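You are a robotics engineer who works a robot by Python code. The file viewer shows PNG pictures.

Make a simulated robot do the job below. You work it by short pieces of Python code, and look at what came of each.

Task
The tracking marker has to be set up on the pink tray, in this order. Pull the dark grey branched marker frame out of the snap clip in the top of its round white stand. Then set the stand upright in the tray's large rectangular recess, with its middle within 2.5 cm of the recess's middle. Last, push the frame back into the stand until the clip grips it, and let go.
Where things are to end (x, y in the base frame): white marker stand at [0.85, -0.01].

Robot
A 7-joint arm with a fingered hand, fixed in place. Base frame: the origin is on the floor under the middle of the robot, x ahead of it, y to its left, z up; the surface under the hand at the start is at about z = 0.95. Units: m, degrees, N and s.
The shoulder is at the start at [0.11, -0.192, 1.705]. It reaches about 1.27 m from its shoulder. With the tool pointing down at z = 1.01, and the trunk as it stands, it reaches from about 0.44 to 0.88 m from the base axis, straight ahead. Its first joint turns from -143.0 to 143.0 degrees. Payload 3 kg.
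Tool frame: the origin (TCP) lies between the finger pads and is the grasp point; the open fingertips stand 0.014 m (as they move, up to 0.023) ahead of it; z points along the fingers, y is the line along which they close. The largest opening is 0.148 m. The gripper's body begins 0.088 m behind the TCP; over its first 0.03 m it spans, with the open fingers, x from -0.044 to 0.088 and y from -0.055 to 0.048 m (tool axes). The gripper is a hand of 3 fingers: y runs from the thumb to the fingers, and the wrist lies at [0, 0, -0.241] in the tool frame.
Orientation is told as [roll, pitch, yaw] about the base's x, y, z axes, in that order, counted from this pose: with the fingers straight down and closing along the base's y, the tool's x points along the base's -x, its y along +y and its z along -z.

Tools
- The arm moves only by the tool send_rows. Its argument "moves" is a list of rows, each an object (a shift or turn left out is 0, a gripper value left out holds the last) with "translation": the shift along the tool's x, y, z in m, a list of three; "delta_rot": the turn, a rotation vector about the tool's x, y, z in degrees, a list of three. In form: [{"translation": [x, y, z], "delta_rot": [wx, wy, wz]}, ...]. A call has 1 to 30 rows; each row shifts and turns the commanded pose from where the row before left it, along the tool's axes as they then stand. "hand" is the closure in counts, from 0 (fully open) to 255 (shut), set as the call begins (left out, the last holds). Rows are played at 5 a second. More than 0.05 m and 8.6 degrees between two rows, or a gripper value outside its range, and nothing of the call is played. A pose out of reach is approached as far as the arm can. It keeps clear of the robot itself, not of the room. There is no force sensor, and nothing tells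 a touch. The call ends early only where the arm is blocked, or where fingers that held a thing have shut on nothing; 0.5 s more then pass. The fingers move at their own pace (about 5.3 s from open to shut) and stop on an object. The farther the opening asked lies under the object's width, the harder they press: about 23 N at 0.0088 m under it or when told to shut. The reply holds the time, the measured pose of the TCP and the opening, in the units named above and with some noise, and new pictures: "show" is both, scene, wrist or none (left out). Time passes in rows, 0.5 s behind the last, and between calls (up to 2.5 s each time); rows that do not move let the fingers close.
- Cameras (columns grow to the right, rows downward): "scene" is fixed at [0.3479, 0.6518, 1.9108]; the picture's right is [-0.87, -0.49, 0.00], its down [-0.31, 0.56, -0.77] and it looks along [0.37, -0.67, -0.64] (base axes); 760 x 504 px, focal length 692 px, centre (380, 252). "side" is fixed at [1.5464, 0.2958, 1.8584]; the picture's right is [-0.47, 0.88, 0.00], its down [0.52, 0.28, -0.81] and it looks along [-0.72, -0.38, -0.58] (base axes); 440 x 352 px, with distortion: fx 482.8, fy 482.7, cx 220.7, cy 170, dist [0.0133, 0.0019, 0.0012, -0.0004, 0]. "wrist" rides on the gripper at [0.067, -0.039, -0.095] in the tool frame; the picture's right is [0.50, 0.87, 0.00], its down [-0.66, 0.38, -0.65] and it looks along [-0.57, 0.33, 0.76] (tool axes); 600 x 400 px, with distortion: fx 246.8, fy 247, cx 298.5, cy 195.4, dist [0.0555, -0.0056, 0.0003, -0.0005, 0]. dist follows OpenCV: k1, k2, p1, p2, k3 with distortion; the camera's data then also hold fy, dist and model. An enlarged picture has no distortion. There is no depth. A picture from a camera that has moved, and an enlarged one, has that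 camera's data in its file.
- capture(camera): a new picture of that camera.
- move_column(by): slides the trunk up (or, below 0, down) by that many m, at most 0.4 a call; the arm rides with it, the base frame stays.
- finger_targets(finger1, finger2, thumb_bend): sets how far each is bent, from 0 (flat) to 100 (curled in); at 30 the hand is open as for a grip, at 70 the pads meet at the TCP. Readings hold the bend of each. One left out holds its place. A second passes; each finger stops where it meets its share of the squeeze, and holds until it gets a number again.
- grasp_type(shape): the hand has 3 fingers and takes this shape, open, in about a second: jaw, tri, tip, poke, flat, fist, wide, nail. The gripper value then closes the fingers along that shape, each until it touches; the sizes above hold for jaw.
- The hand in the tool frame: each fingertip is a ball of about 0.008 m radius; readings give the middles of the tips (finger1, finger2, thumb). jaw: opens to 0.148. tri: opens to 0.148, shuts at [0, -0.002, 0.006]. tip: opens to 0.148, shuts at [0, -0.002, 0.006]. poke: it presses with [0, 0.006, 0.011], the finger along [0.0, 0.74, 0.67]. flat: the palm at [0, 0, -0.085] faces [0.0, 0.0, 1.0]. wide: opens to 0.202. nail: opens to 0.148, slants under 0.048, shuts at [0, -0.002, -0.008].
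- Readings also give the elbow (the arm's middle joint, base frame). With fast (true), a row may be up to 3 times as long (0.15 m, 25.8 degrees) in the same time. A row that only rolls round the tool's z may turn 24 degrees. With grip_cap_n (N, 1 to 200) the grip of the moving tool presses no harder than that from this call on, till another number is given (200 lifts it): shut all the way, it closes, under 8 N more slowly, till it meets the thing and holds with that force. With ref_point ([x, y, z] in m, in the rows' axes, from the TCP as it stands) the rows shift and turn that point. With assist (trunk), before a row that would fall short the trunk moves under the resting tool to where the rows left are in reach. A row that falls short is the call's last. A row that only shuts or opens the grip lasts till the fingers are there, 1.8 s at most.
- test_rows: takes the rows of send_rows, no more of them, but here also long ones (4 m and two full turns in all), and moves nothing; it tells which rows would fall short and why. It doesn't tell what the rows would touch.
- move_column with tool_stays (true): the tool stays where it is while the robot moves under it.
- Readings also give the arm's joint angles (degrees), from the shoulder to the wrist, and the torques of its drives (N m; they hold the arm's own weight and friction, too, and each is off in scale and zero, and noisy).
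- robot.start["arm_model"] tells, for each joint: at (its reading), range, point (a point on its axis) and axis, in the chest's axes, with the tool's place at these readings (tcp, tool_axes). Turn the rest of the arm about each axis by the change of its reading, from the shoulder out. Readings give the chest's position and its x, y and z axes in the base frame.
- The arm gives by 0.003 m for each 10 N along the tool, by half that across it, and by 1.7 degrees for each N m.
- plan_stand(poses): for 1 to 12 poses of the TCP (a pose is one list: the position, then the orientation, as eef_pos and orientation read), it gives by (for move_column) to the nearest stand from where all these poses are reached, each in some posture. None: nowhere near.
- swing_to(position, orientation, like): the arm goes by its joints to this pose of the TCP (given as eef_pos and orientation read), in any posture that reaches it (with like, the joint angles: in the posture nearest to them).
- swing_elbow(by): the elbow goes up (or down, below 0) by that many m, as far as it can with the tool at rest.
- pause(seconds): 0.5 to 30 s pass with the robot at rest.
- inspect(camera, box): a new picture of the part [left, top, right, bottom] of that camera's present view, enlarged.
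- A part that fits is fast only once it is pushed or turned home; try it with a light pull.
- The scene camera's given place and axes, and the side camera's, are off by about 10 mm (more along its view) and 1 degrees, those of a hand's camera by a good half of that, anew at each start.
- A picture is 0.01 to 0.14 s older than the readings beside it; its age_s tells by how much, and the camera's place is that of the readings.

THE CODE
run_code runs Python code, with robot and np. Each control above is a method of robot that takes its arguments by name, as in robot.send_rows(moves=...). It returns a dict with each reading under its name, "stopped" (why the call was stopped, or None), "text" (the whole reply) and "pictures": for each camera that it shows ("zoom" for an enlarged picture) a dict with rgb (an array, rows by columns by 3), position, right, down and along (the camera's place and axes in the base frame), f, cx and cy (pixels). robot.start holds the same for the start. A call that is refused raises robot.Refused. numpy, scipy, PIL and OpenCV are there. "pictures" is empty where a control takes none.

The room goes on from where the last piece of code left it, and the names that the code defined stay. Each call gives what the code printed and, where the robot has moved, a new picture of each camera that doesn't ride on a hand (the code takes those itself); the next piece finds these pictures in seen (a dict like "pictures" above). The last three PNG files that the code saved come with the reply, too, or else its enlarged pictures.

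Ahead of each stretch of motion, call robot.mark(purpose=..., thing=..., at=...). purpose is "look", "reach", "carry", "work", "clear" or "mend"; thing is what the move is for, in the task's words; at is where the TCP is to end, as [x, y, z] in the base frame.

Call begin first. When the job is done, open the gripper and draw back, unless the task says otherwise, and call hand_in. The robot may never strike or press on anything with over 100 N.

Request:
begin()

```text
The code runs in /workdir/runs/start0.
clock: 0.0
eef_pos: [0.9002, 0.1013, 1.3812]
orientation: [-0.1, 0.0, 0.0]
finger_gap: 0.1477
shape: jaw
bend: [30.0, 30.0, 30.0]
fingertips: [[0.0711, 0.0408, 0.0061], [-0.0707, 0.0412, 0.0063], [-0.0002, -0.0819, 0.0062]]
joint angles: [-20.5, 35.2, 0.0, 0.9, -0.1, -36.4, -69.4]
joint torques: [-0.33, 24.69, 0.12, 3.6, -0.15, -0.05, -0.12]
elbow: [0.6552, 0.0089, 1.6613]
trunk travel left (down, up): [-0.823, 0.067]
chest position: [0.0036, -0.0006, 1.6208]
chest axes: [[1.0, -0.0002, -0.0024], [0.0002, 1.0, 0.0004], [0.0024, -0.0004, 1.0]]
at 0 s; pictures: scene, side
```

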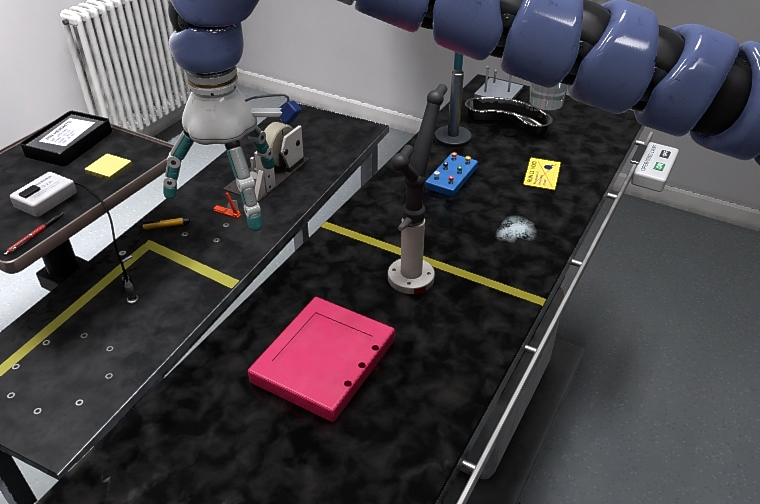

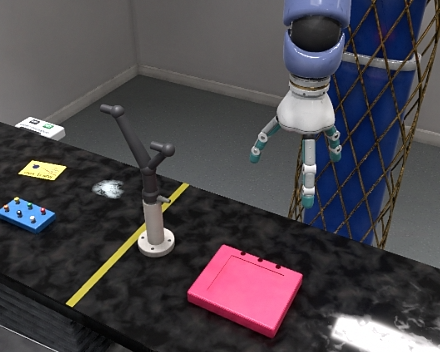

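```python
from PIL import Image
import json
print(robot.start.keys())
print(robot.start['arm_model'])
for k,v in robot.start['pictures'].items():
    print(k,{a:b for a,b in v.items() if a!='rgb'})
z1=robot.inspect(camera='scene',box=[340,70,500,310])
z2=robot.inspect(camera='side',box=[80,90,220,270])
w=robot.capture(camera='wrist')
print(z1['text'])
for n,z in (('z1',z1),('z2',z2)):
    p=z['pictures']['zoom'];print({a:b for a,b in p.items() if a!='rgb'},p['rgb'].shape)
    Image.fromarray(p['rgb']).save(n+'.png')
Image.fromarray(w['pictures']['wrist']['rgb']).save('w.png')
print({a:b for a,b in w['pictures']['wrist'].items() if a!='rgb'})
```

```text
dict_keys(['stopped', 'text', 'clock', 'eef_pos', 'orientation', 'finger_gap', 'shape', 'bend', 'fingertips', 'joint angles', 'joint torques', 'elbow', 'trunk travel left (down, up)', 'chest position', 'chest axes', 'pictures', 'arm_model'])
{'at': [-20.54, 35.2, -0.01, 0.89, -0.05, -36.37, -69.44], 'range': [[-141.0, 141.0], [-24.0, 37.0], [-36.0, 36.0], [-17.0, 37.0], [-164.0, 164.0], [-39.0, 39.0], [-172.0, 172.0]], 'point': [[0.1059, -0.1913, 0.0854], [0.2194, -0.149, -0.091], [0.3628, -0.0952, -0.0479], [0.6476, 0.0117, 0.0453], [0.7179, 0.0381, 0.0716], [0.8934, 0.1037, 0.0066], [0.8936, 0.1036, -0.0534]], 'axis': [[0.0024, -0.0004, -1.0], [1.0527, -2.8092, 0.0037], [0.508, 0.1878, -1.9253], [1.4044, -3.7454, 0.0051], [0.8837, 0.3318, 0.3301], [1.0524, -2.8093, 0.0065], [0.0033, -0.0011, -1.0]], 'slides': [False, False, False, False, False, False, False], 'tcp': [0.8941, 0.1034, -0.234], 'tool_axes': [[-1.0, 0.0005, -0.0033], [0.0005, 1.0, -0.0011], [0.0033, -0.0011, -1.0]]}
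scene {'position': array([0.3479, 0.6518, 1.9108]), 'right': array([-0.8737, -0.4865,  0.    ]), 'down': array([-0.3121,  0.5604, -0.7672]), 'along': array([ 0.3732, -0.6703, -0.6414]), 'f': 692.4, 'cx': 380.0, 'cy': 252.0, 'age_s': 0.031}
wrist {'position': array([0.835 , 0.0615, 1.4778]), 'right': array([-0.4993,  0.8664,  0.0011]), 'down': array([0.656 , 0.3773, 0.6536]), 'along': array([ 0.5659,  0.3271, -0.7568]), 'f': 246.8, 'cx': 298.5, 'cy': 195.4, 'fy': 247.0, 'dist': array([ 0.0555, -0.0056,  0.0003, -0.0005,  0.    ]), 'model': 'radial', 'age_s': 0.045}
side {'position': array([1.5464, 0.2958, 1.8584]), 'right': array([-0.4711,  0.8821,  0.    ]), 'down': array([ 0.5158,  0.2754, -0.8113]), 'along': array([-0.7156, -0.3822, -0.5847]), 'f': 482.8, 'cx': 220.7, 'cy': 170.0, 'fy': 482.7, 'dist': array([ 0.0133,  0.0019,  0.0012, -0.0004,  0.    ]), 'model': 'radial', 'age_s': 0.048}
2.10 times; it has an f, cx and cy of its own
{'position': array([0.3479, 0.6518, 1.9108]), 'right': array([-0.8737, -0.4865,  0.    ]), 'down': array([-0.3121,  0.5604, -0.7672]), 'along': array([ 0.3732, -0.6703, -0.6414]), 'f': 1454.0, 'cx': 296.0, 'cy': 382.2, 'age_s': 0.031} (504, 760, 3)
{'position': array([1.5464, 0.2958, 1.8584]), 'right': array([-0.4711,  0.8821,  0.    ]), 'down': array([ 0.5158,  0.2754, -0.8113]), 'along': array([-0.7156, -0.3822, -0.5847]), 'f': 941.5, 'cx': 357.5, 'cy': 155.9, 'age_s': 0.048} (351, 440, 3)
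{'position': array([0.835 , 0.0615, 1.4778]), 'right': array([-0.4993,  0.8664,  0.0011]), 'down': array([0.656 , 0.3773, 0.6536]), 'along': array([ 0.5659,  0.3271, -0.7568]), 'f': 246.8, 'cx': 298.5, 'cy': 195.4, 'fy': 247.0, 'dist': array([ 0.0555, -0.0056,  0.0003, -0.0005,  0.    ]), 'model': 'radial', 'age_s': 0.045}
at 0 s; pictures: z1.png, z2.png, w.png
```

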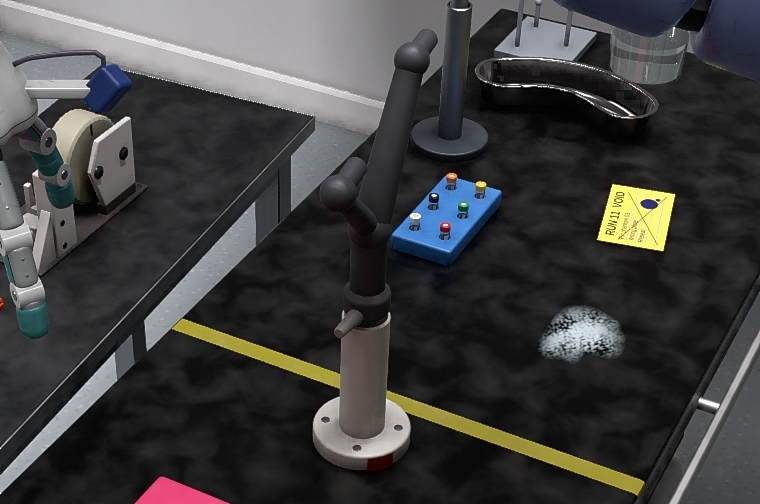

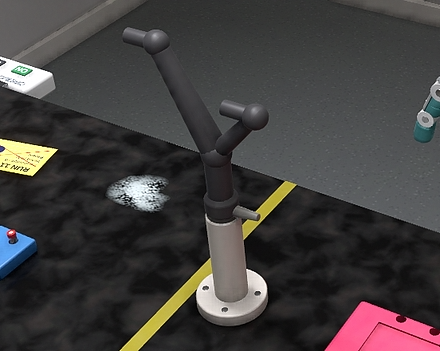

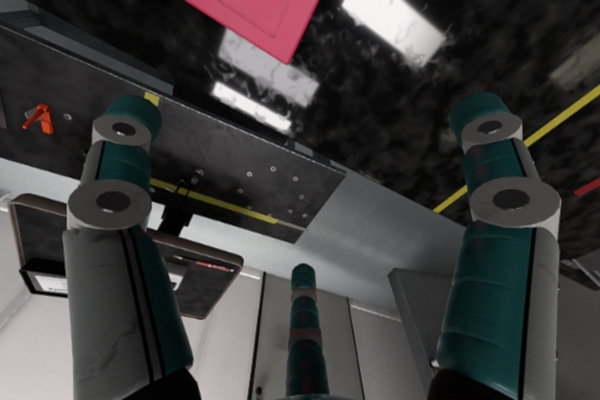

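```python
Z={}
def zoom(cam,box,name,up=1):
    z=robot.inspect(camera=cam,box=box)
    p=z['pictures']['zoom'];Z[name]=p
    im=Image.fromarray(p['rgb'])
    if up!=1: im=im.resize((im.width*up,im.height*up),Image.LANCZOS)
    im.save(name+'.png')
    print(name,p['rgb'].shape,p['f'],p['cx'],p['cy'])
    return p
zoom('scene',[350,190,476,300],'a')
zoom('scene',[350,80,476,200],'b')
zoom('scene',[235,285,415,425],'c')
```

```text
a (504, 760, 3) 3172.3 228.8 284.1
b (504, 760, 3) 2907.9 241.4 722.4
c (504, 760, 3) 2492.5 578.0 -118.8
at 0 s; pictures: a.png, b.png, c.png
```

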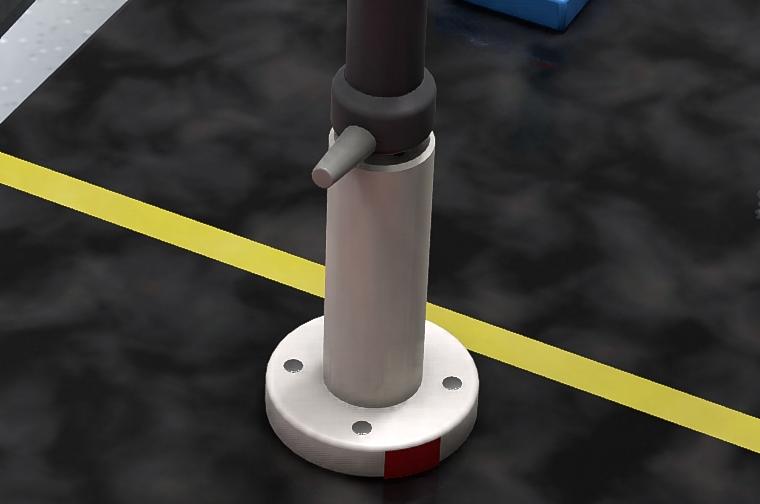

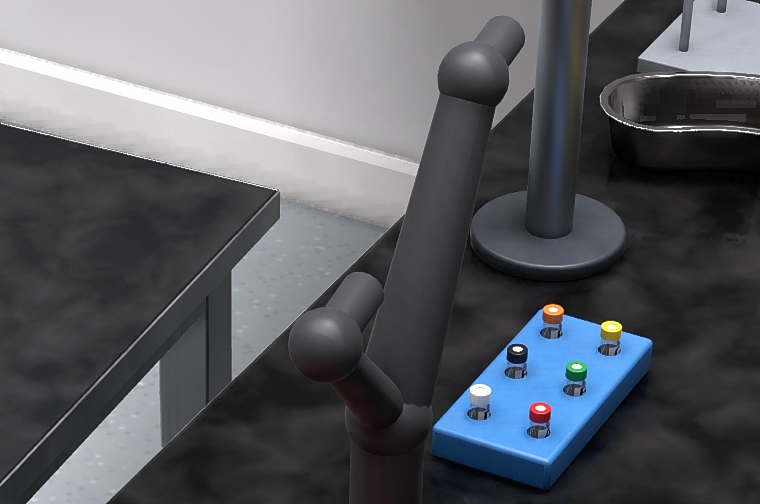

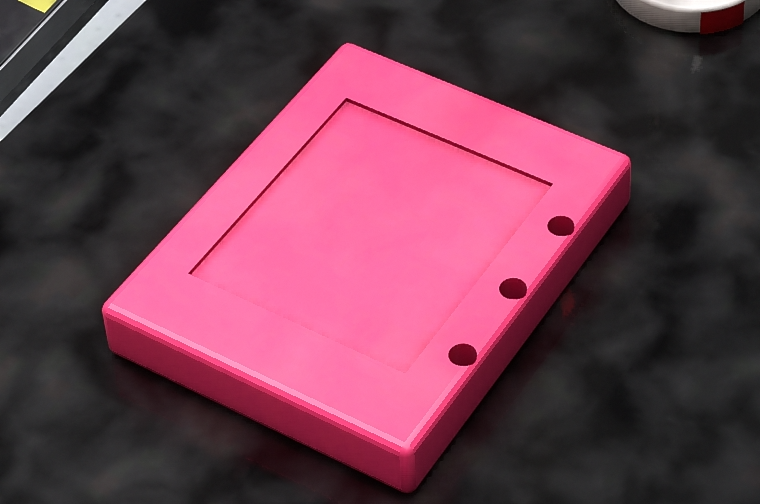

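```python
zoom('side',[110,180,200,262],'d',2)
zoom('side',[90,95,190,185],'e',2)
zoom('side',[180,235,310,345],'f',2)
```

```text
d (351, 440, 3) 2067.4 500.9 -42.7
e (351, 440, 3) 1880.4 533.7 292.0
f (351, 440, 3) 1545.4 142.3 -208.1
at 0 s; pictures: d.png, e.png, f.png
```

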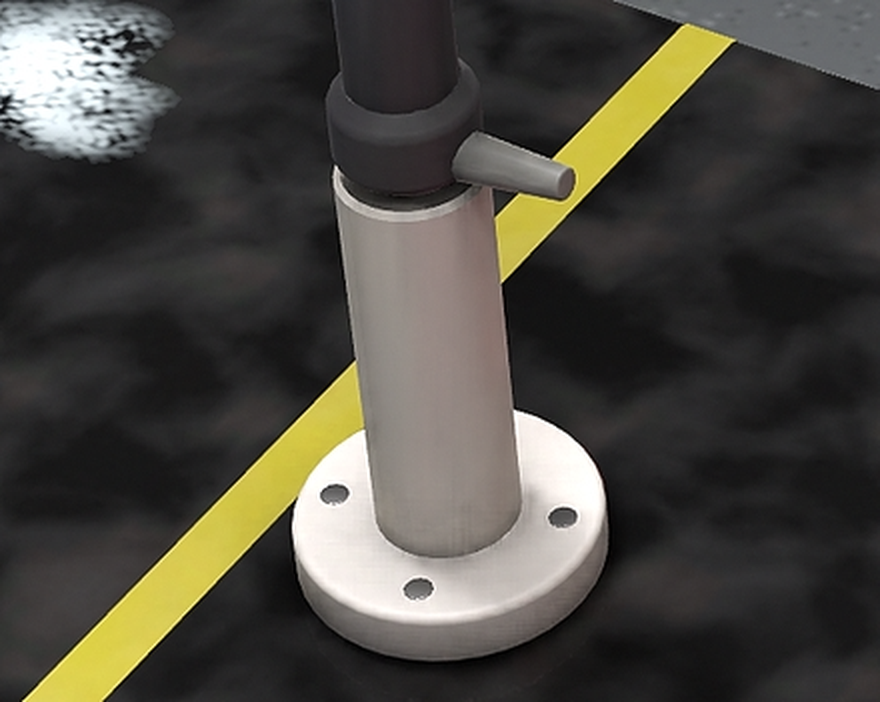

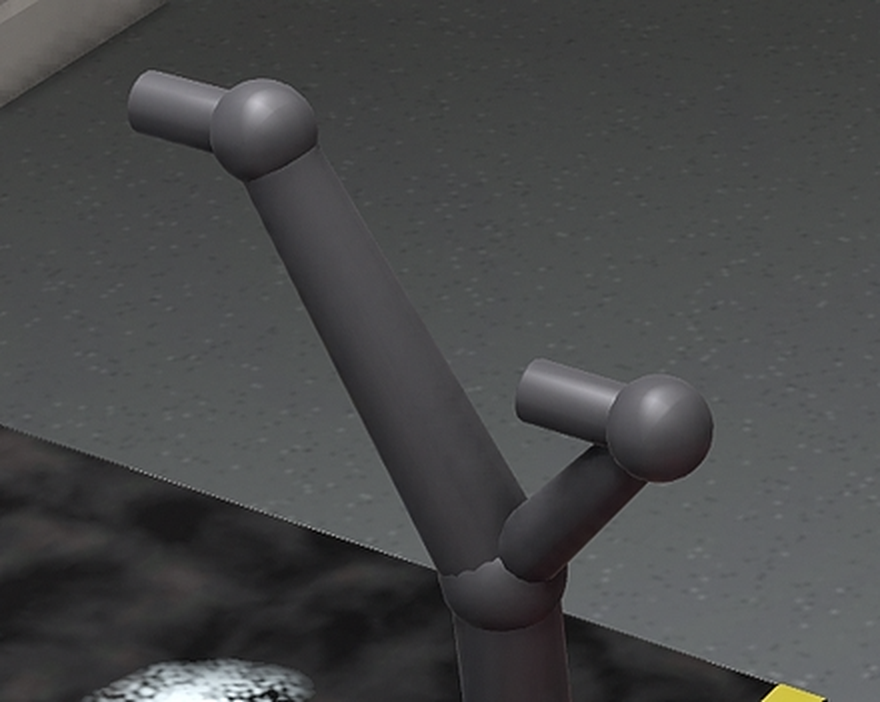

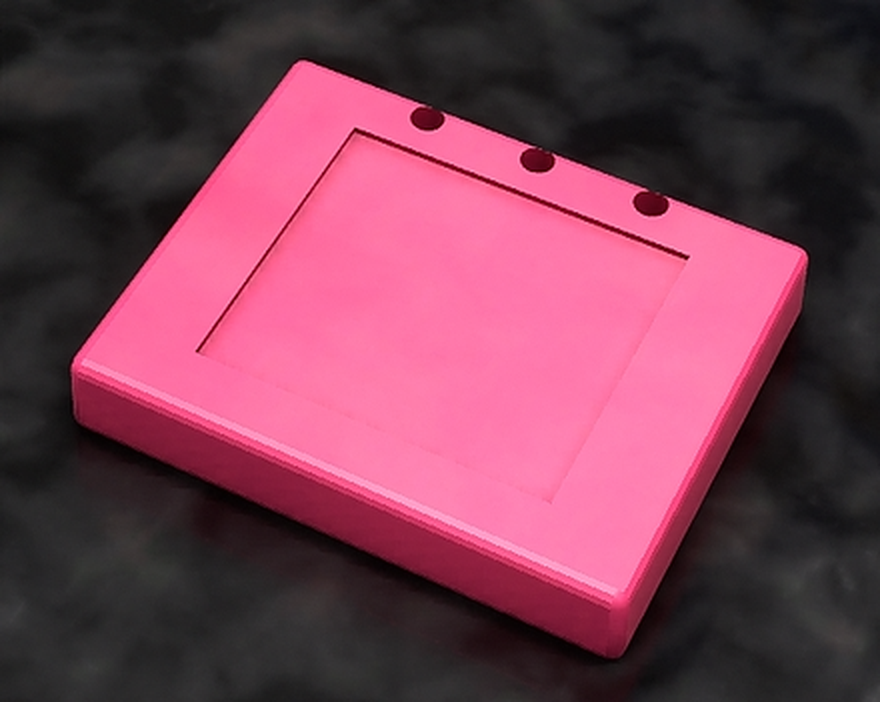

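```python
import cv2
def ray(p,u,v):
    if 'dist' in p:
        K=np.array([[p['f'],0,p['cx']],[0,p.get('fy',p['f']),p['cy']],[0,0,1]])
        x,y=cv2.undistortPoints(np.array([[[u,v]]],float),K,np.array(p['dist']))[0,0]
    else:
        x,y=(u-p['cx'])/p['f'],(v-p['cy'])/p['f']
    d=x*np.array(p['right'])+y*np.array(p['down'])+np.array(p['along'])
    return np.array(p['position']),d/np.linalg.norm(d)
def tri(*rs):
    A=np.zeros((3,3));b=np.zeros(3)
    for o,d in rs:
        M=np.eye(3)-np.outer(d,d);A+=M;b+=M@o
    X=np.linalg.solve(A,b)
    return X,[round(float(np.linalg.norm(np.cross(X-o,d))),4) for o,d in rs]
def onz(r,z):
    o,d=r;return o+d*(z-o[2])/d[2]
def proj(p,X):
    X=np.atleast_2d(X)-p['position']
    c=np.stack([X@p['right'],X@p['down'],X@p['along']],1)
    x,y=c[:,0]/c[:,2],c[:,1]/c[:,2]
    if 'dist' in p:
        k1,k2,p1,p2,k3=p['dist'];r2=x*x+y*y;s=1+k1*r2+k2*r2**2+k3*r2**3
        x,y=x*s+2*p1*x*y+p2*(r2+2*x*x),y*s+p1*(r2+2*y*y)+2*p2*x*y
    return np.stack([p['f']*x+p['cx'],p.get('fy',p['f'])*y+p['cy']],1)
np.set_printoptions(precision=4,suppress=True)
pts={
'ballHi':(('b',473,75),('e',264,130)),
'ballLo':(('b',326,345),('e',660,428)),
'junction':(('b',388,418),('e',504,572)),
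'pegtip':(('a',322,178),('d',566,183)),
'hole1':(('a',293,366),('d',418,589)),
'hole2':(('a',361,428),('d',563,517)),
'rec1':(('c',346,99),('f',196,352)),
'rec2':(('c',552,184),('f',355,128)),
'rec3':(('c',406,371),('f',690,257)),
'rec4':(('c',189,274),('f',551,502)),
'th1':(('c',560,226),('f',427,118)),
'th2':(('c',513,288),('f',537,160)),
'th3':(('c',462,354),('f',651,204)),
}
for k,(a,b) in pts.items():
    X,e=tri(ray(Z[a[0]],a[1],a[2]),ray(Z[b[0]],b[1]/2,b[2]/2))
    print(k,X,e)
```

```text
ballHi [ 0.8055 -0.3669  1.3304] [0.0048, 0.0048]
ballLo [ 0.8058 -0.2354  1.2687] [0.0059, 0.0059]
junction [ 0.8062 -0.2969  1.1973] [0.0058, 0.0058]
pegtip [ 0.8068 -0.2427  1.119 ] [0.0067, 0.0067]
hole1 [ 0.8412 -0.2849  0.9701] [0.0075, 0.0075]
hole2 [ 0.7956 -0.2626  0.971 ] [0.0073, 0.0073]
rec1 [ 0.9047 -0.0891  0.9864] [0.0086, 0.0086]
rec2 [ 0.7803 -0.088   0.988 ] [0.0083, 0.0083]
rec3 [0.7811 0.0506 0.9894] [0.0097, 0.0097]
rec4 [0.9053 0.0499 0.9878] [0.0095, 0.0095]
th1 [ 0.7628 -0.0653  0.9884] [0.0081, 0.0081]
th2 [ 0.763  -0.0187  0.9888] [0.0086, 0.0086]
th3 [0.7636 0.0283 0.9891] [0.009, 0.009]
at 0 s; pictures: none, as the robot has not moved
```

```python
zoom('scene',[140,120,300,240],'g')
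zoom('side',[240,110,360,215],'h',2)
zoom('wrist',[160,0,400,160],'i')
```

```text
g (504, 760, 3) 2907.9 1052.0 554.4
h (351, 440, 3) 1611.4 -44.6 200.4
i (396, 600, 3) 625.8 344.9 482.1
at 0 s; pictures: g.png, h.png, i.png
```

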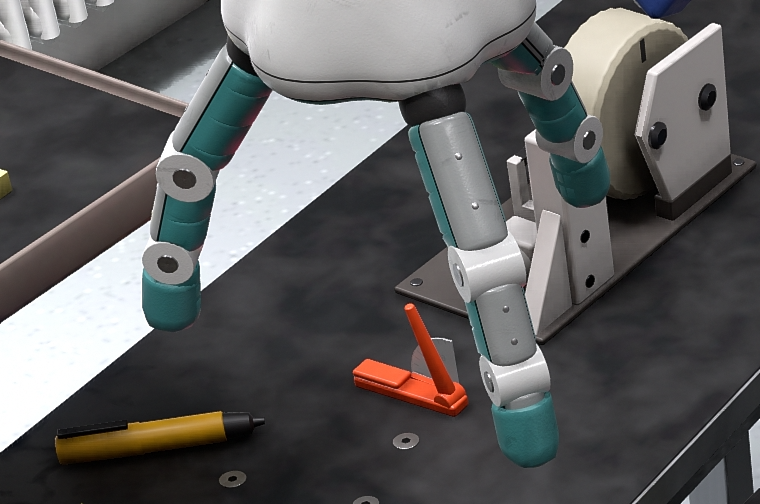

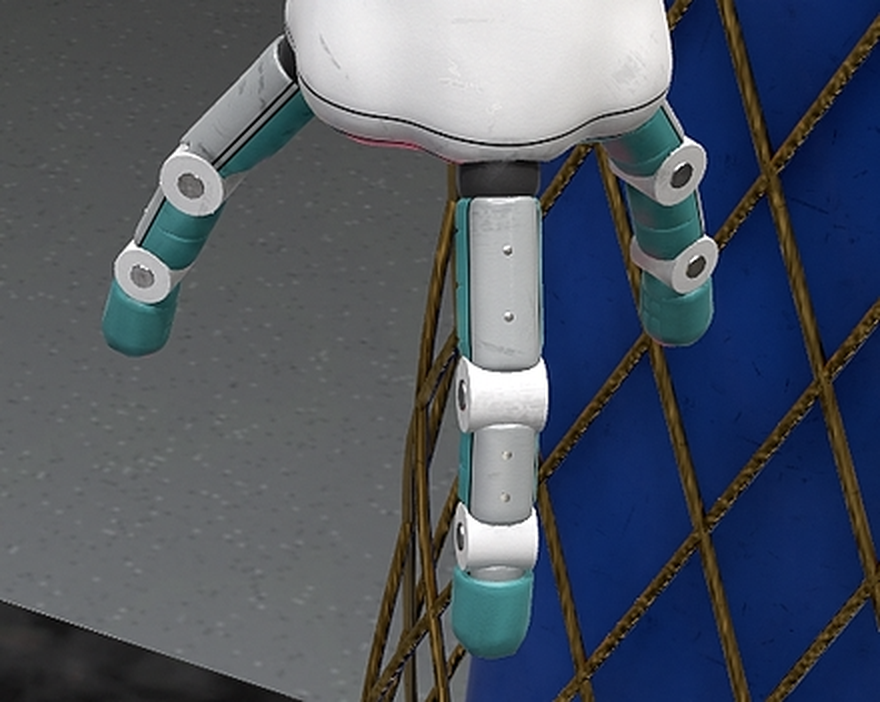

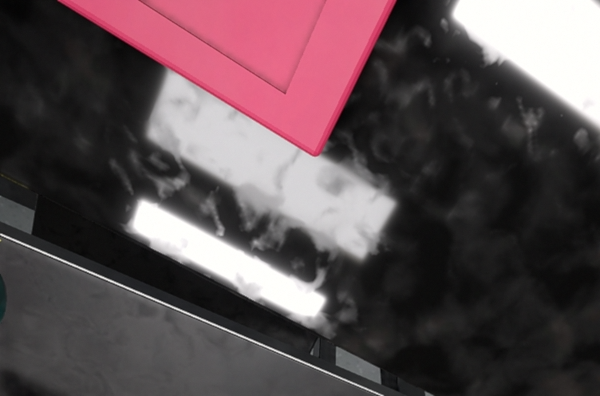

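```python
from scipy.spatial.transform import Rotation as Rot
from scipy.optimize import least_squares
R0=np.diag([-1.,1,-1])
def Rof(o): return Rot.from_euler('xyz',o,degrees=True).as_matrix()@R0
def oof(R): return Rot.from_matrix(R@R0.T).as_euler('xyz',degrees=True)
s=robot.start
tips=np.array(s['eef_pos'])+np.array(s['fingertips'])@Rof(s['orientation']).T
CAM={'a':'scene','b':'scene','c':'scene','g':'scene','d':'side','e':'side','f':'side','h':'side','i':'wrist'}
known=[(tips[0],'g',528,441,3),(tips[1],'g',171,308,3),(tips[2],'g',583,186,3),
       (tips[0],'h',338,159,2),(tips[1],'h',245.5,313,2),(tips[2],'h',68,164,2)]
free={k:[(a[0],a[1],a[2],1.5),(b[0],b[1]/2,b[2]/2,1.0)] for k,(a,b) in pts.items()}
free['junction']=[('b',388,418,5),('e',252,286,3)]
free['rec4'].append(('i',286,94,1))
def corr(p,c):
    q=dict(p);M=np.stack([p['right'],p['down'],p['along']],1)
    q['position']=p['position']+M@c[:3]
    M2=M@Rot.from_rotvec(c[3:]).as_matrix()
    q['right'],q['down'],q['along']=M2.T
    return q
CI={'scene':0,'side':1,'wrist':2}
def BA(extra=None,verbose=True):
    global CC,PT
    names=list(free)
    X0=[tri(*[ray(Z[n],u,v) for n,u,v,_ in free[k]])[0] for k in names]
    def res(x):
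        c=x[:18].reshape(3,6);P=x[18:].reshape(-1,3);r=[]
        for i in range(3):
            k=0.6 if i==2 else 1
            r+=list(c[i]/(k*np.array([.007,.007,.012,.012,.012,.012])))
        cache={}
        def cam(n):
            if n not in cache: cache[n]=corr(Z[n],c[CI[CAM[n]]])
            return cache[n]
        for X,n,u,v,sg in known: r+=list((proj(cam(n),X)[0]-[u,v])/sg)
        for k,X in zip(names,P):
            for n,u,v,sg in free[k]: r+=list((proj(cam(n),X)[0]-[u,v])/sg)
        if extra: r+=list(extra(dict(zip(names,P))))
        return np.array(r)
    o=least_squares(res,np.r_[np.zeros(18),np.ravel(X0)],x_scale=0.01)
    CC=o.x[:18].reshape(3,6);PT=dict(zip(names,o.x[18:].reshape(-1,3)))
    cov=np.linalg.inv(o.jac.T@o.jac);sd=np.sqrt(np.diag(cov))[18:].reshape(-1,3)
    if verbose:
        print('cost',o.cost*2,len(o.fun)-len(o.x));print(CC[:,:3],np.degrees(CC[:,3:]))
        for k,e in zip(names,sd): print(k,PT[k],e)
    return o
def ex(P):
    zs=np.array([P[k][2] for k in ['rec1','rec2','rec3','rec4','th1','th2','th3']])
    return list((zs-zs.mean())/0.0003)+[(P['hole1'][2]-P['hole2'][2])/0.0003]
o=BA(ex)
def C(n): return corr(Z[n],CC[CI[CAM[n]]])
print(np.mean([PT['rec%d'%i] for i in (1,2,3,4)],0))
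```

```text
cost 11.496082315668444 35
[[-0.0049  0.0095 -0.0046]
 [ 0.0023  0.0003  0.0079]
 [ 0.0004 -0.0035 -0.0063]] [[ 0.0566 -0.6915 -0.1384]
 [-0.1207 -0.0563 -0.2344]
 [ 0.3415  0.0121  0.0397]]
ballHi [ 0.8183 -0.3513  1.3309] [0.0021 0.0032 0.002 ]
ballLo [ 0.8175 -0.222   1.2696] [0.0017 0.0025 0.0018]
junction [ 0.8182 -0.2818  1.1994] [0.0026 0.0037 0.0031]
pegtip [ 0.8182 -0.2281  1.1219] [0.0019 0.0031 0.0027]
hole1 [ 0.8524 -0.268   0.9759] [0.0023 0.0041 0.0041]
hole2 [ 0.8069 -0.2469  0.9759] [0.0023 0.0039 0.004 ]
rec1 [ 0.9135 -0.0749  0.9917] [0.0018 0.0027 0.0034]
rec2 [ 0.79   -0.0753  0.9918] [0.002  0.0028 0.0034]
rec3 [0.7893 0.0613 0.9918] [0.0018 0.0022 0.0034]
rec4 [0.9127 0.062  0.9918] [0.0016 0.002  0.0034]
th1 [ 0.7724 -0.0531  0.9918] [0.002  0.0027 0.0034]
th2 [ 0.7721 -0.0072  0.9918] [0.0019 0.0025 0.0034]
th3 [0.7721 0.0392 0.9918] [0.0019 0.0023 0.0034]
[ 0.8514 -0.0067  0.9918]
at 0 s; pictures: none, as the robot has not moved
```

```python
def ortho(p,org,ax,ay,W,H,res):
    jj,ii=np.meshgrid(np.arange(W),np.arange(H))
    X=np.array(org)+jj[...,None]*res*np.array(ax)+ii[...,None]*res*np.array(ay)
    uv=proj(p,X.reshape(-1,3)).reshape(H,W,2).astype(np.float32)
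    return cv2.remap(p['rgb'],uv[...,0]-0.5,uv[...,1]-0.5,cv2.INTER_CUBIC)
Z['S0']=s['pictures']['scene'];CAM['S0']='scene'
Z['D0']=s['pictures']['side'];CAM['D0']='side'
im=ortho(C('S0'),[1.2,0.5,0.955],[0,-1,0],[-1,0,0],1300,800,0.001).copy()
for y in np.arange(0.5,-0.81,-0.1):
    c=int(round((0.5-y)*1000));cv2.line(im,(c,0),(c,799),(0,160,0),1);cv2.putText(im,'%.1f'%y,(c+2,12),0,0.45,(255,255,0))
for x in np.arange(1.2,0.39,-0.1):
    r=int(round((1.2-x)*1000));cv2.line(im,(0,r),(1299,r),(0,160,0),1);cv2.putText(im,'%.1f'%x,(2,r-2),0,0.45,(255,255,0))
Image.fromarray(im).save('o.png')
def circ(c,r,n=60,ax=(1,0,0),ay=(0,1,0)):
    t=np.linspace(0,2*np.pi,n);return np.array(c)+r*(np.cos(t)[:,None]*np.array(ax)+np.sin(t)[:,None]*np.array(ay))
def overlay(p,curves,name,up=2,gamma=0.7):
    im=(255*(p['rgb']/255.)**gamma).astype(np.uint8)
    im=cv2.resize(im,None,fx=up,fy=up,interpolation=cv2.INTER_CUBIC)
    for cu in curves:
        uv=proj(p,cu)*up
        if len(uv)==1: cv2.drawMarker(im,tuple(int(round(a)) for a in uv[0]),(255,0,0),cv2.MARKER_CROSS,12,1)
        else: cv2.polylines(im,[np.round(uv*16).astype(np.int32)],False,(0,255,0),1,cv2.LINE_AA,4)
    Image.fromarray(im).save(name)
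sx,sy=0.8187,-0.2803
cs=[circ([sx,sy,z],r) for z,r in ((0.955,0.047),(0.976,0.047),(0.976,0.022),(1.104,0.022),(1.114,0.021),(1.132,0.021),(1.14,0.016),(1.17,0.016))]
overlay(C('a'),cs,'a.png',2);overlay(C('d'),cs,'d.png',3)
```

```text
at 0 s; pictures: o.png, a.png, d.png
```

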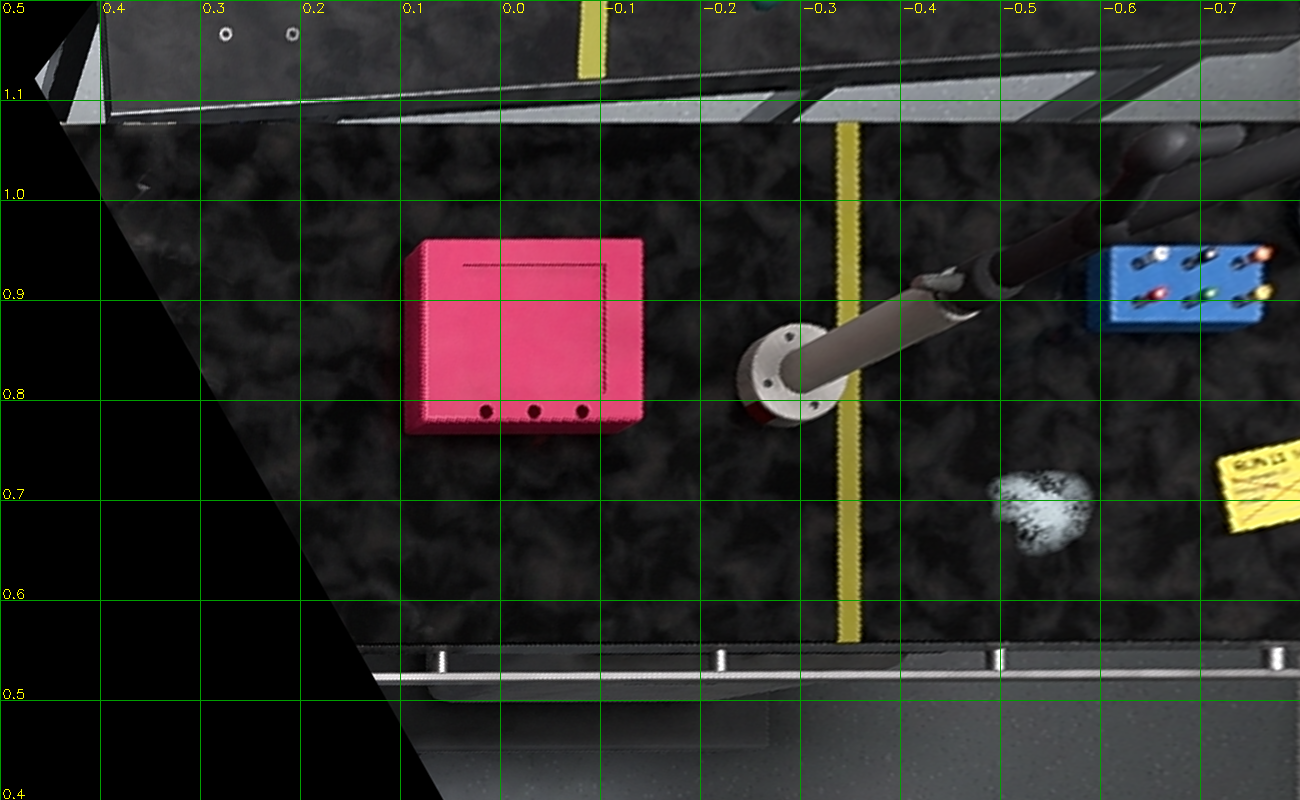

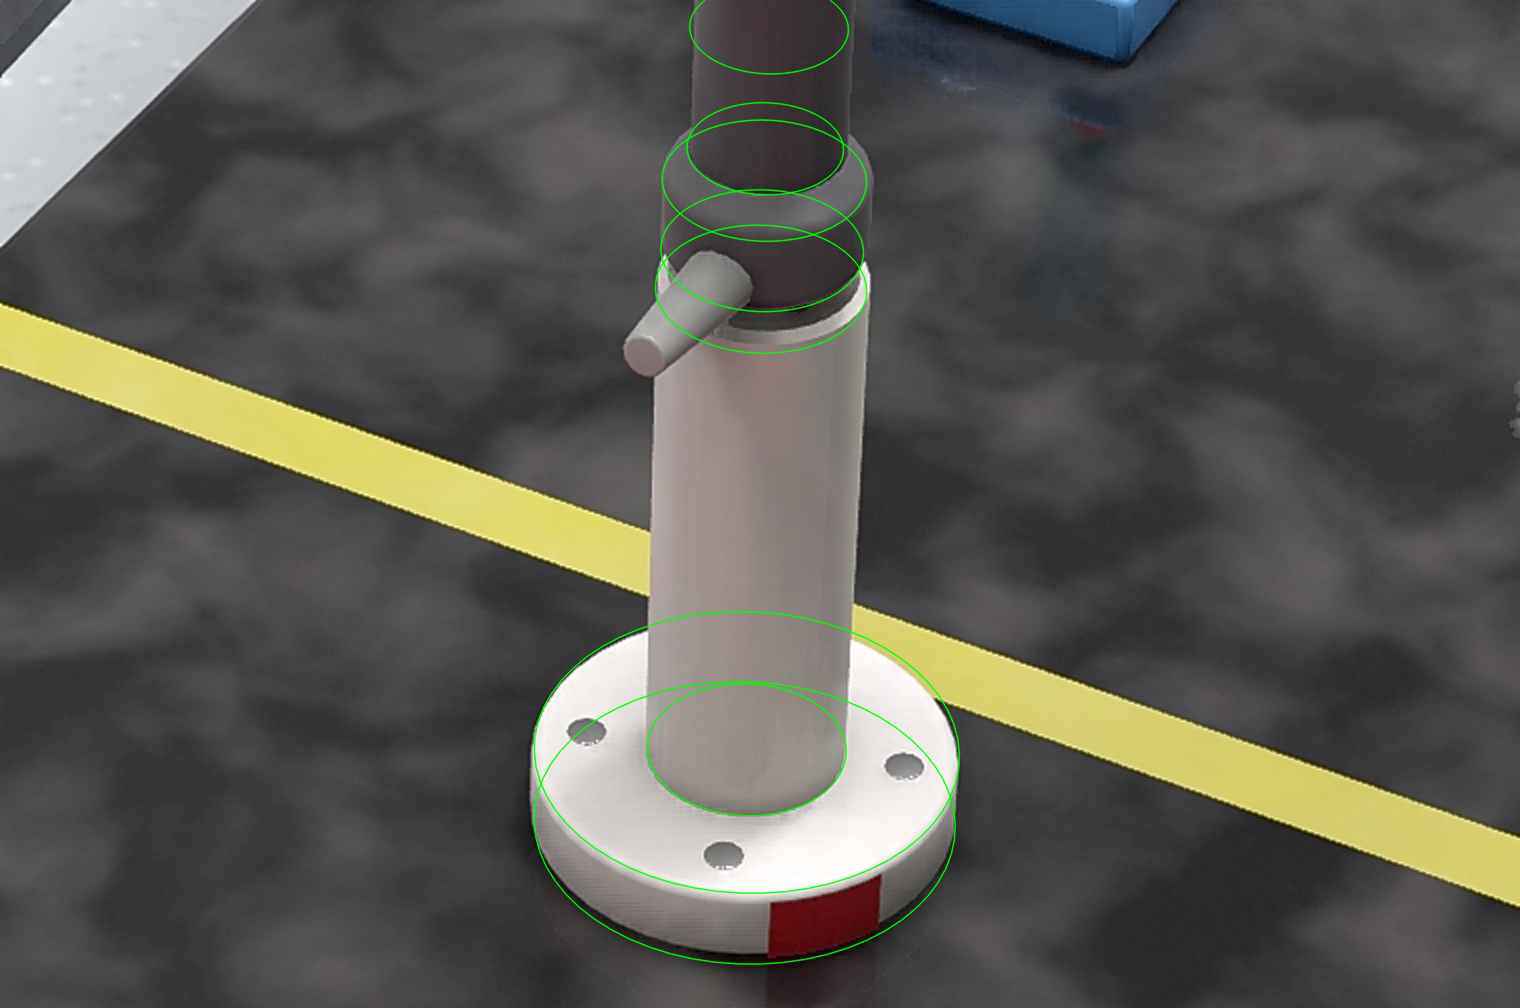

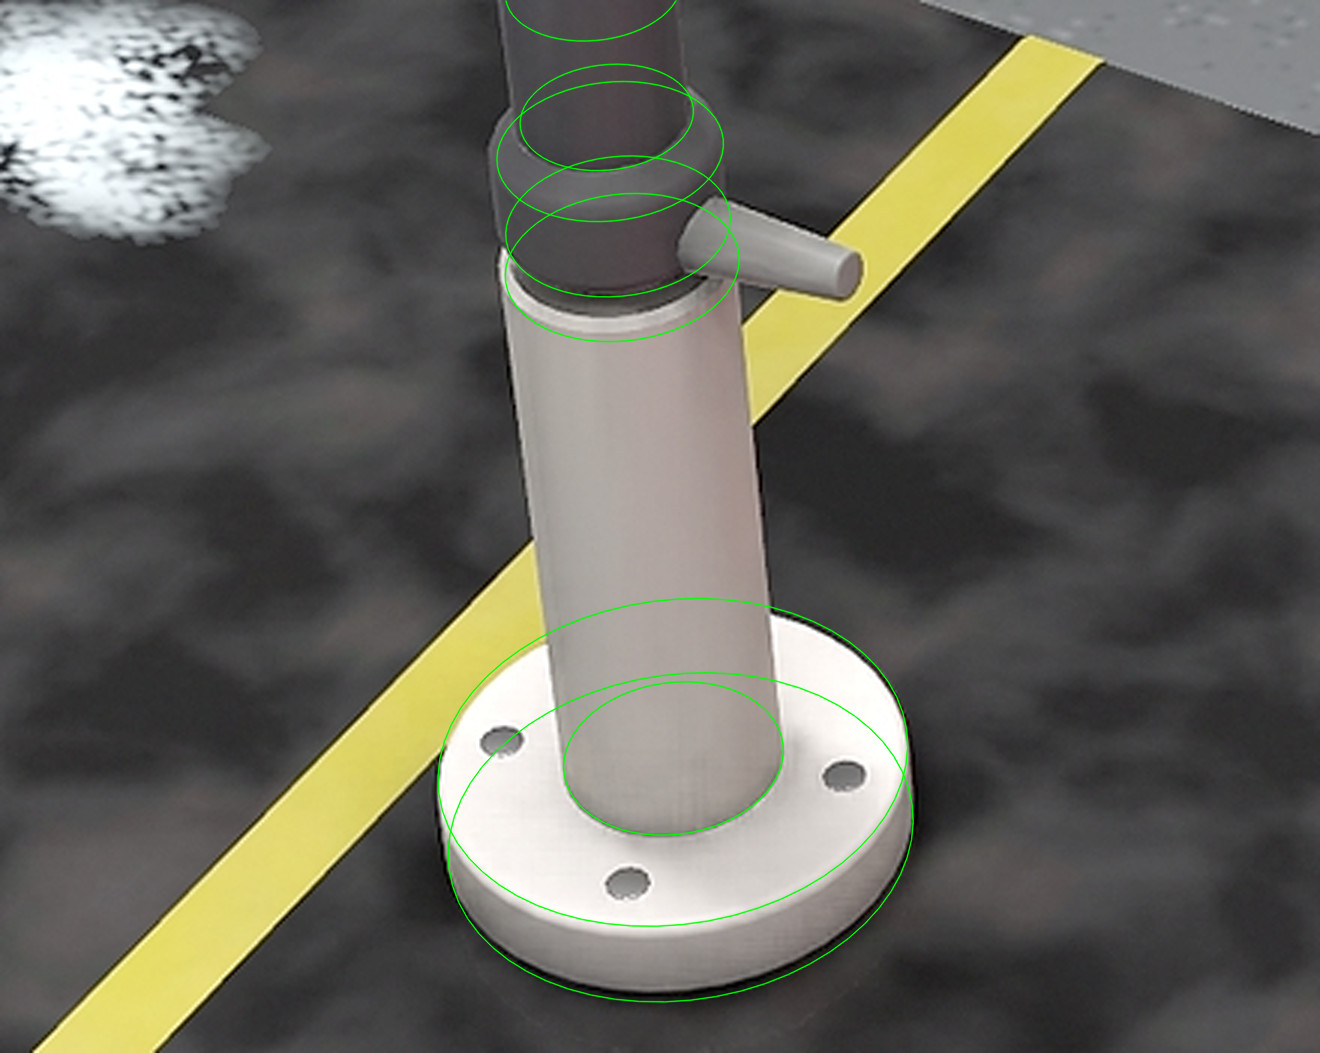

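```python
from scipy.spatial.transform import Slerp
def RX(a): return Rot.from_euler('x',a,degrees=True).as_matrix()
def RY(a): return Rot.from_euler('y',a,degrees=True).as_matrix()
def RZ(a): return Rot.from_euler('z',a,degrees=True).as_matrix()
cmdP=np.array(s['eef_pos'],float);cmdR=Rof(s['orientation'])
def bez(ps,t):
    ps=[np.array(p,float) for p in ps]
    while len(ps)>1: ps=[(1-t)*a+t*b for a,b in zip(ps[:-1],ps[1:])]
    return ps[0]
def path(ps,Ra,Rb,n,r0=0,r1=1,ease=True):
    sl=Slerp([0,1],Rot.from_matrix([Ra,Rb]));out=[]
    for i in range(1,n+1):
        t=i/n
        if ease: t=0.35*t+0.65*(t*t*(3-2*t))
        out.append((bez(ps,t),sl(float(np.clip((t-r0)/(r1-r0),0,1))).as_matrix()))
    return out
def rows(poses,P=None,R=None):
    P=cmdP if P is None else P;R=cmdR if R is None else R;out=[]
    for p,r in poses:
        out.append({'translation':[float(a) for a in R.T@(p-P)],'delta_rot':[float(a) for a in Rot.from_matrix(R.T@r).as_rotvec(degrees=True)]})
        P,R=p,r
    return out
def mx(rw): return max(np.linalg.norm(r['translation']) for r in rw),max(np.linalg.norm(r['delta_rot']) for r in rw)
LOG=[]
def rep(r):
    LOG.append(r)
    for k in ('stopped','clock','eef_pos','orientation','finger_gap','bend','fingertips','joint angles','joint torques'): print(k,r.get(k))
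    print('err mm',(np.array(r['eef_pos'])-cmdP)*1000,'deg',Rot.from_matrix(Rof(r['orientation'])@cmdR.T).as_rotvec(degrees=True))
def go(poses,**kw):
    global cmdP,cmdR,last
    r=robot.send_rows(moves=rows(poses),**kw)
    cmdP,cmdR=poses[-1][0].copy(),poses[-1][1].copy();last=r;rep(r)
    if r['stopped']: print(r['text'])
    return r
J=np.array([0.8182,-0.2814,1.1994])
Rh=np.array([[0,-1,0],[0,0,-1],[1,0,0]],float).T   # columns: tool x,y,z ; thumb up
Rg=RX(-9.8)@Rh
u=-Rg[:,1];print(u,oof(Rg))
Pg=J+0.0078*u-0.011*Rg[:,2]
Ppre=Pg-[0.075,0,0]
p1=path([cmdP,[0.74,0.0,1.36],[0.66,-0.27,1.22],Ppre],cmdR,Rg,24,0,0.95)
print(mx(rows(p1)),Pg)
print(robot.test_rows(moves=rows(p1+[(Pg,Rg),(Pg+[0,0,0.1],Rg)]))['text'])
# clearance of the open hand to the frame
def seg(a,b,r0,r1,n=12): return [np.r_[np.array(a)*(1-t)+np.array(b)*t,r0*(1-t)+r1*t] for t in np.linspace(0,1,n)]
FR=np.array(seg(J,PT['ballHi'],.019,.015)+seg(J,PT['ballLo'],.012,.015)+seg(J,[J[0],J[1],0.96],.019,.022,20)+seg(PT['pegtip'],[J[0],J[1],1.122],.005,.008)+seg(PT['ballHi'],PT['ballHi']-[0,.04,0],.009,.009)+seg(PT['ballLo'],PT['ballLo']-[0,.04,0],.009,.009))
HD=np.array(sum([seg(np.array(t)*[.45,.45,0]+[0,0,-.09],np.array(t)+[0,0,.009],.014,.011) for t in s['fingertips']],[])+seg([0,0,-.13],[0,0,-.24],.055,.06)+[np.r_[.067,-.039,-.1,.025]])
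def clear(poses,OB=FR):
    return [round(float((np.linalg.norm((p+HD[:,:3]@r.T)[:,None]-OB[None,:,:3],axis=2)-HD[:,3:4]-OB[None,:,3]).min()),3) for p,r in poses]
print(clear(p1))
Rl=RY(92)@Rg
print(oof(Rl))
print(robot.plan_stand(poses=[list(Pg)+list(oof(Rg)),[0.72,-0.44,0.985]+list(oof(Rl)),[0.818,-0.281,1.09]+list(oof(RY(90)@Rg)),[0.851,-0.007,1.12]+list(oof(RY(90)@Rg)),[0.84,-0.007,1.24]+list(oof(Rg)),[0.84,-0.007,1.33]+list(oof(Rg))])['text'])
```

```text
[-0.      0.1702  0.9854] [-90.    9.8  90. ]
(np.float64(0.0329380583068292), np.float64(7.295371691865672)) [ 0.8072 -0.2801  1.2071]
would fall short: row 6, 7, 8, 9, 10, 11, 12, 13, 14, 15, 16, 17, 18, 19, 20, 21, 22, 23, 24, 25, 26 (row 6: joint 3, 6 at its end (1 is at the shoulder); short by 0.008 m and 2.0 degrees; another posture of the arm reaches the last pose; with assist the robot looks for a place from which the rows are in reach)
fingertips at the last pose, as now bent (base frame): [[0.811, -0.356, 1.279], [0.811, -0.216, 1.255], [0.811, -0.265, 1.388]]
[0.24, 0.231, 0.219, 0.205, 0.19, 0.172, 0.154, 0.135, 0.117, 0.099, 0.084, 0.073, 0.066, 0.062, 0.062, 0.064, 0.067, 0.068, 0.067, 0.066, 0.064, 0.061, 0.056, 0.053]
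[ 1.9708 -0.3404 99.7941]
by: 0.0
at 0 s; pictures: scene, side
```

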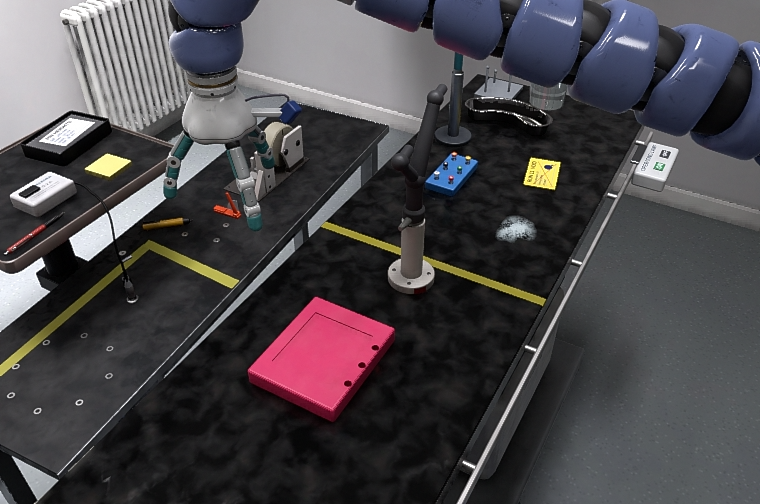

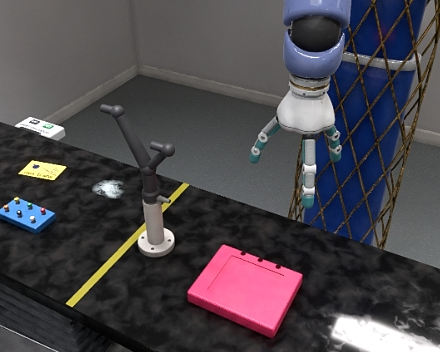

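```python
am=s['arm_model'];Q0=np.array(am['at']);RG=np.array(am['range']);AP=np.array(am['point']);AX=np.array(am['axis'])
CP=np.array(s['chest position']);CA=np.array(s['chest axes']).T
def fk(q,dz=0,full=False):
    R=np.eye(3);t=np.zeros(3);ps=[];ax=[]
    for i in range(7):
        ps.append(R@AP[i]+t);ax.append(R@AX[i])
        Ri=Rot.from_rotvec(AX[i]*np.radians(q[i]-Q0[i])).as_matrix()
        t=t+R@(AP[i]-Ri@AP[i]);R=R@Ri
    P=CP+[0,0,dz]+CA@(R@np.array(am['tcp'])+t);RR=CA@R@np.array(am['tool_axes']).T
    if full: return P,RR,CP+[0,0,dz]+np.array(ps)@CA.T,np.array(ax)@CA.T
    return P,RR
SC=np.linalg.norm(AX,axis=1)
def ik(P,R,q0,dz=0,w=2e-4):
    def res(q):
        p,r=fk(q,dz)
        return np.r_[(p-P)*10,Rot.from_matrix(r@R.T).as_rotvec()*3,w*(q-q0)*SC]
    o=least_squares(res,np.clip(q0,RG[:,0]+.01,RG[:,1]-.01),bounds=(RG[:,0],RG[:,1]))
    return o.x,np.linalg.norm(o.fun[:6])
print(fk(Q0,full=True)[2])
keys={'pre':(Ppre,Rg),'g':(Pg,Rg),'up':(Pg+[0,0,.1],Rg),'lay':(np.array([0.72,-0.44,0.985]),Rl),'lay2':(np.array([0.72,0.24,0.985]),Rl),'st':(np.array([0.818,-0.281,1.09]),RY(90)@Rg),'st2':(np.array([0.851,-0.007,1.12]),RY(90)@Rg),'ins':(np.array([0.84,-0.007,1.24]),Rg)}
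for k,(P,R) in keys.items():
    for q0 in ([0,5,0,20,0,-10,0],[0,30,0,-12,0,-10,0]):
        q,e=ik(P,R,np.array(q0,float));print(k,q.round(1),round(e,4),fk(q,full=True)[2][3])
```

```text
[[ 0.1097 -0.192   1.7059]
 [ 0.2228 -0.1496  1.5292]
 [ 0.3663 -0.0959  1.572 ]
 [ 0.6513  0.011   1.6646]
 [ 0.7217  0.0373  1.6907]
 [ 0.897   0.1029  1.6253]
 [ 0.8971  0.1028  1.5653]]
pre [ 56.7  -6.3 -27.7  30.4  38.8 -27.5  80.7] 0.0002 [ 0.3383 -0.0634  1.2051]
pre [-46.6  11.6  36.  -17.  164.  -38.6  38. ] 1.3356 [ 0.5175 -0.2012  1.3221]
g [ 57.9  -4.2 -30.6  26.5  32.5 -24.   75.4] 0.0001 [ 0.3774 -0.0947  1.2224]
g [-47.7  14.4  36.  -17.  164.  -35.2  32.8] 0.8381 [ 0.5371 -0.172   1.3469]
up [ 45.9  -0.6 -36.   31.8  14.2 -27.2  89.7] 0.0002 [ 0.4108 -0.0682  1.2717]
up [-44.4  17.2  36.  -17.  164.  -36.5  27.4] 1.3405 [ 0.5551 -0.1795  1.3754]
lay [ 48.1  11.8 -24.9  18.9 -44.9 -39.  133.6] 0.0002 [ 0.5157 -0.2816  1.2359]
lay [  0.2  26.9  17.   -7.9   5.1 -17.5 133. ] 0.0002 [ 0.648  -0.3725  1.4691]
lay2 [ -8.7  11.5 -23.9  21.5 -40.9 -38.7 172. ] 1.0867 [0.4081 0.0921 1.2263]
lay2 [-14.1  23.7 -12.5 -12.5 164.    8.4  42.9] 0.0003 [0.6062 0.072  1.3905]
st [ 44.5  15.9 -32.   14.1 -42.7 -39.  159.5] 0.0003 [ 0.5573 -0.2315  1.3336]
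st [-11.3  30.9  14.9  -8.2  -1.5 -19.8 152.4] 0.0002 [ 0.6849 -0.2383  1.5561]
st2 [ 18.8  16.3 -29.6  16.5 -42.3 -39.  172. ] 0.4635 [ 0.5462 -0.052   1.323 ]
st2 [-37.   29.9  17.6  -3.3   0.1 -25.5 172. ] 0.0004 [ 0.6511 -0.0133  1.5349]
ins [ 35.2  -3.9 -33.2  20.4  48.3 -10.3  49.9] 0.0001 [0.3345 0.0062 1.2476]
ins [-65.7  21.   36.  -17.  164.  -27.8  18.5] 1.1416 [0.5309 0.0051 1.4187]
at 0 s; pictures: none, as the robot has not moved
```

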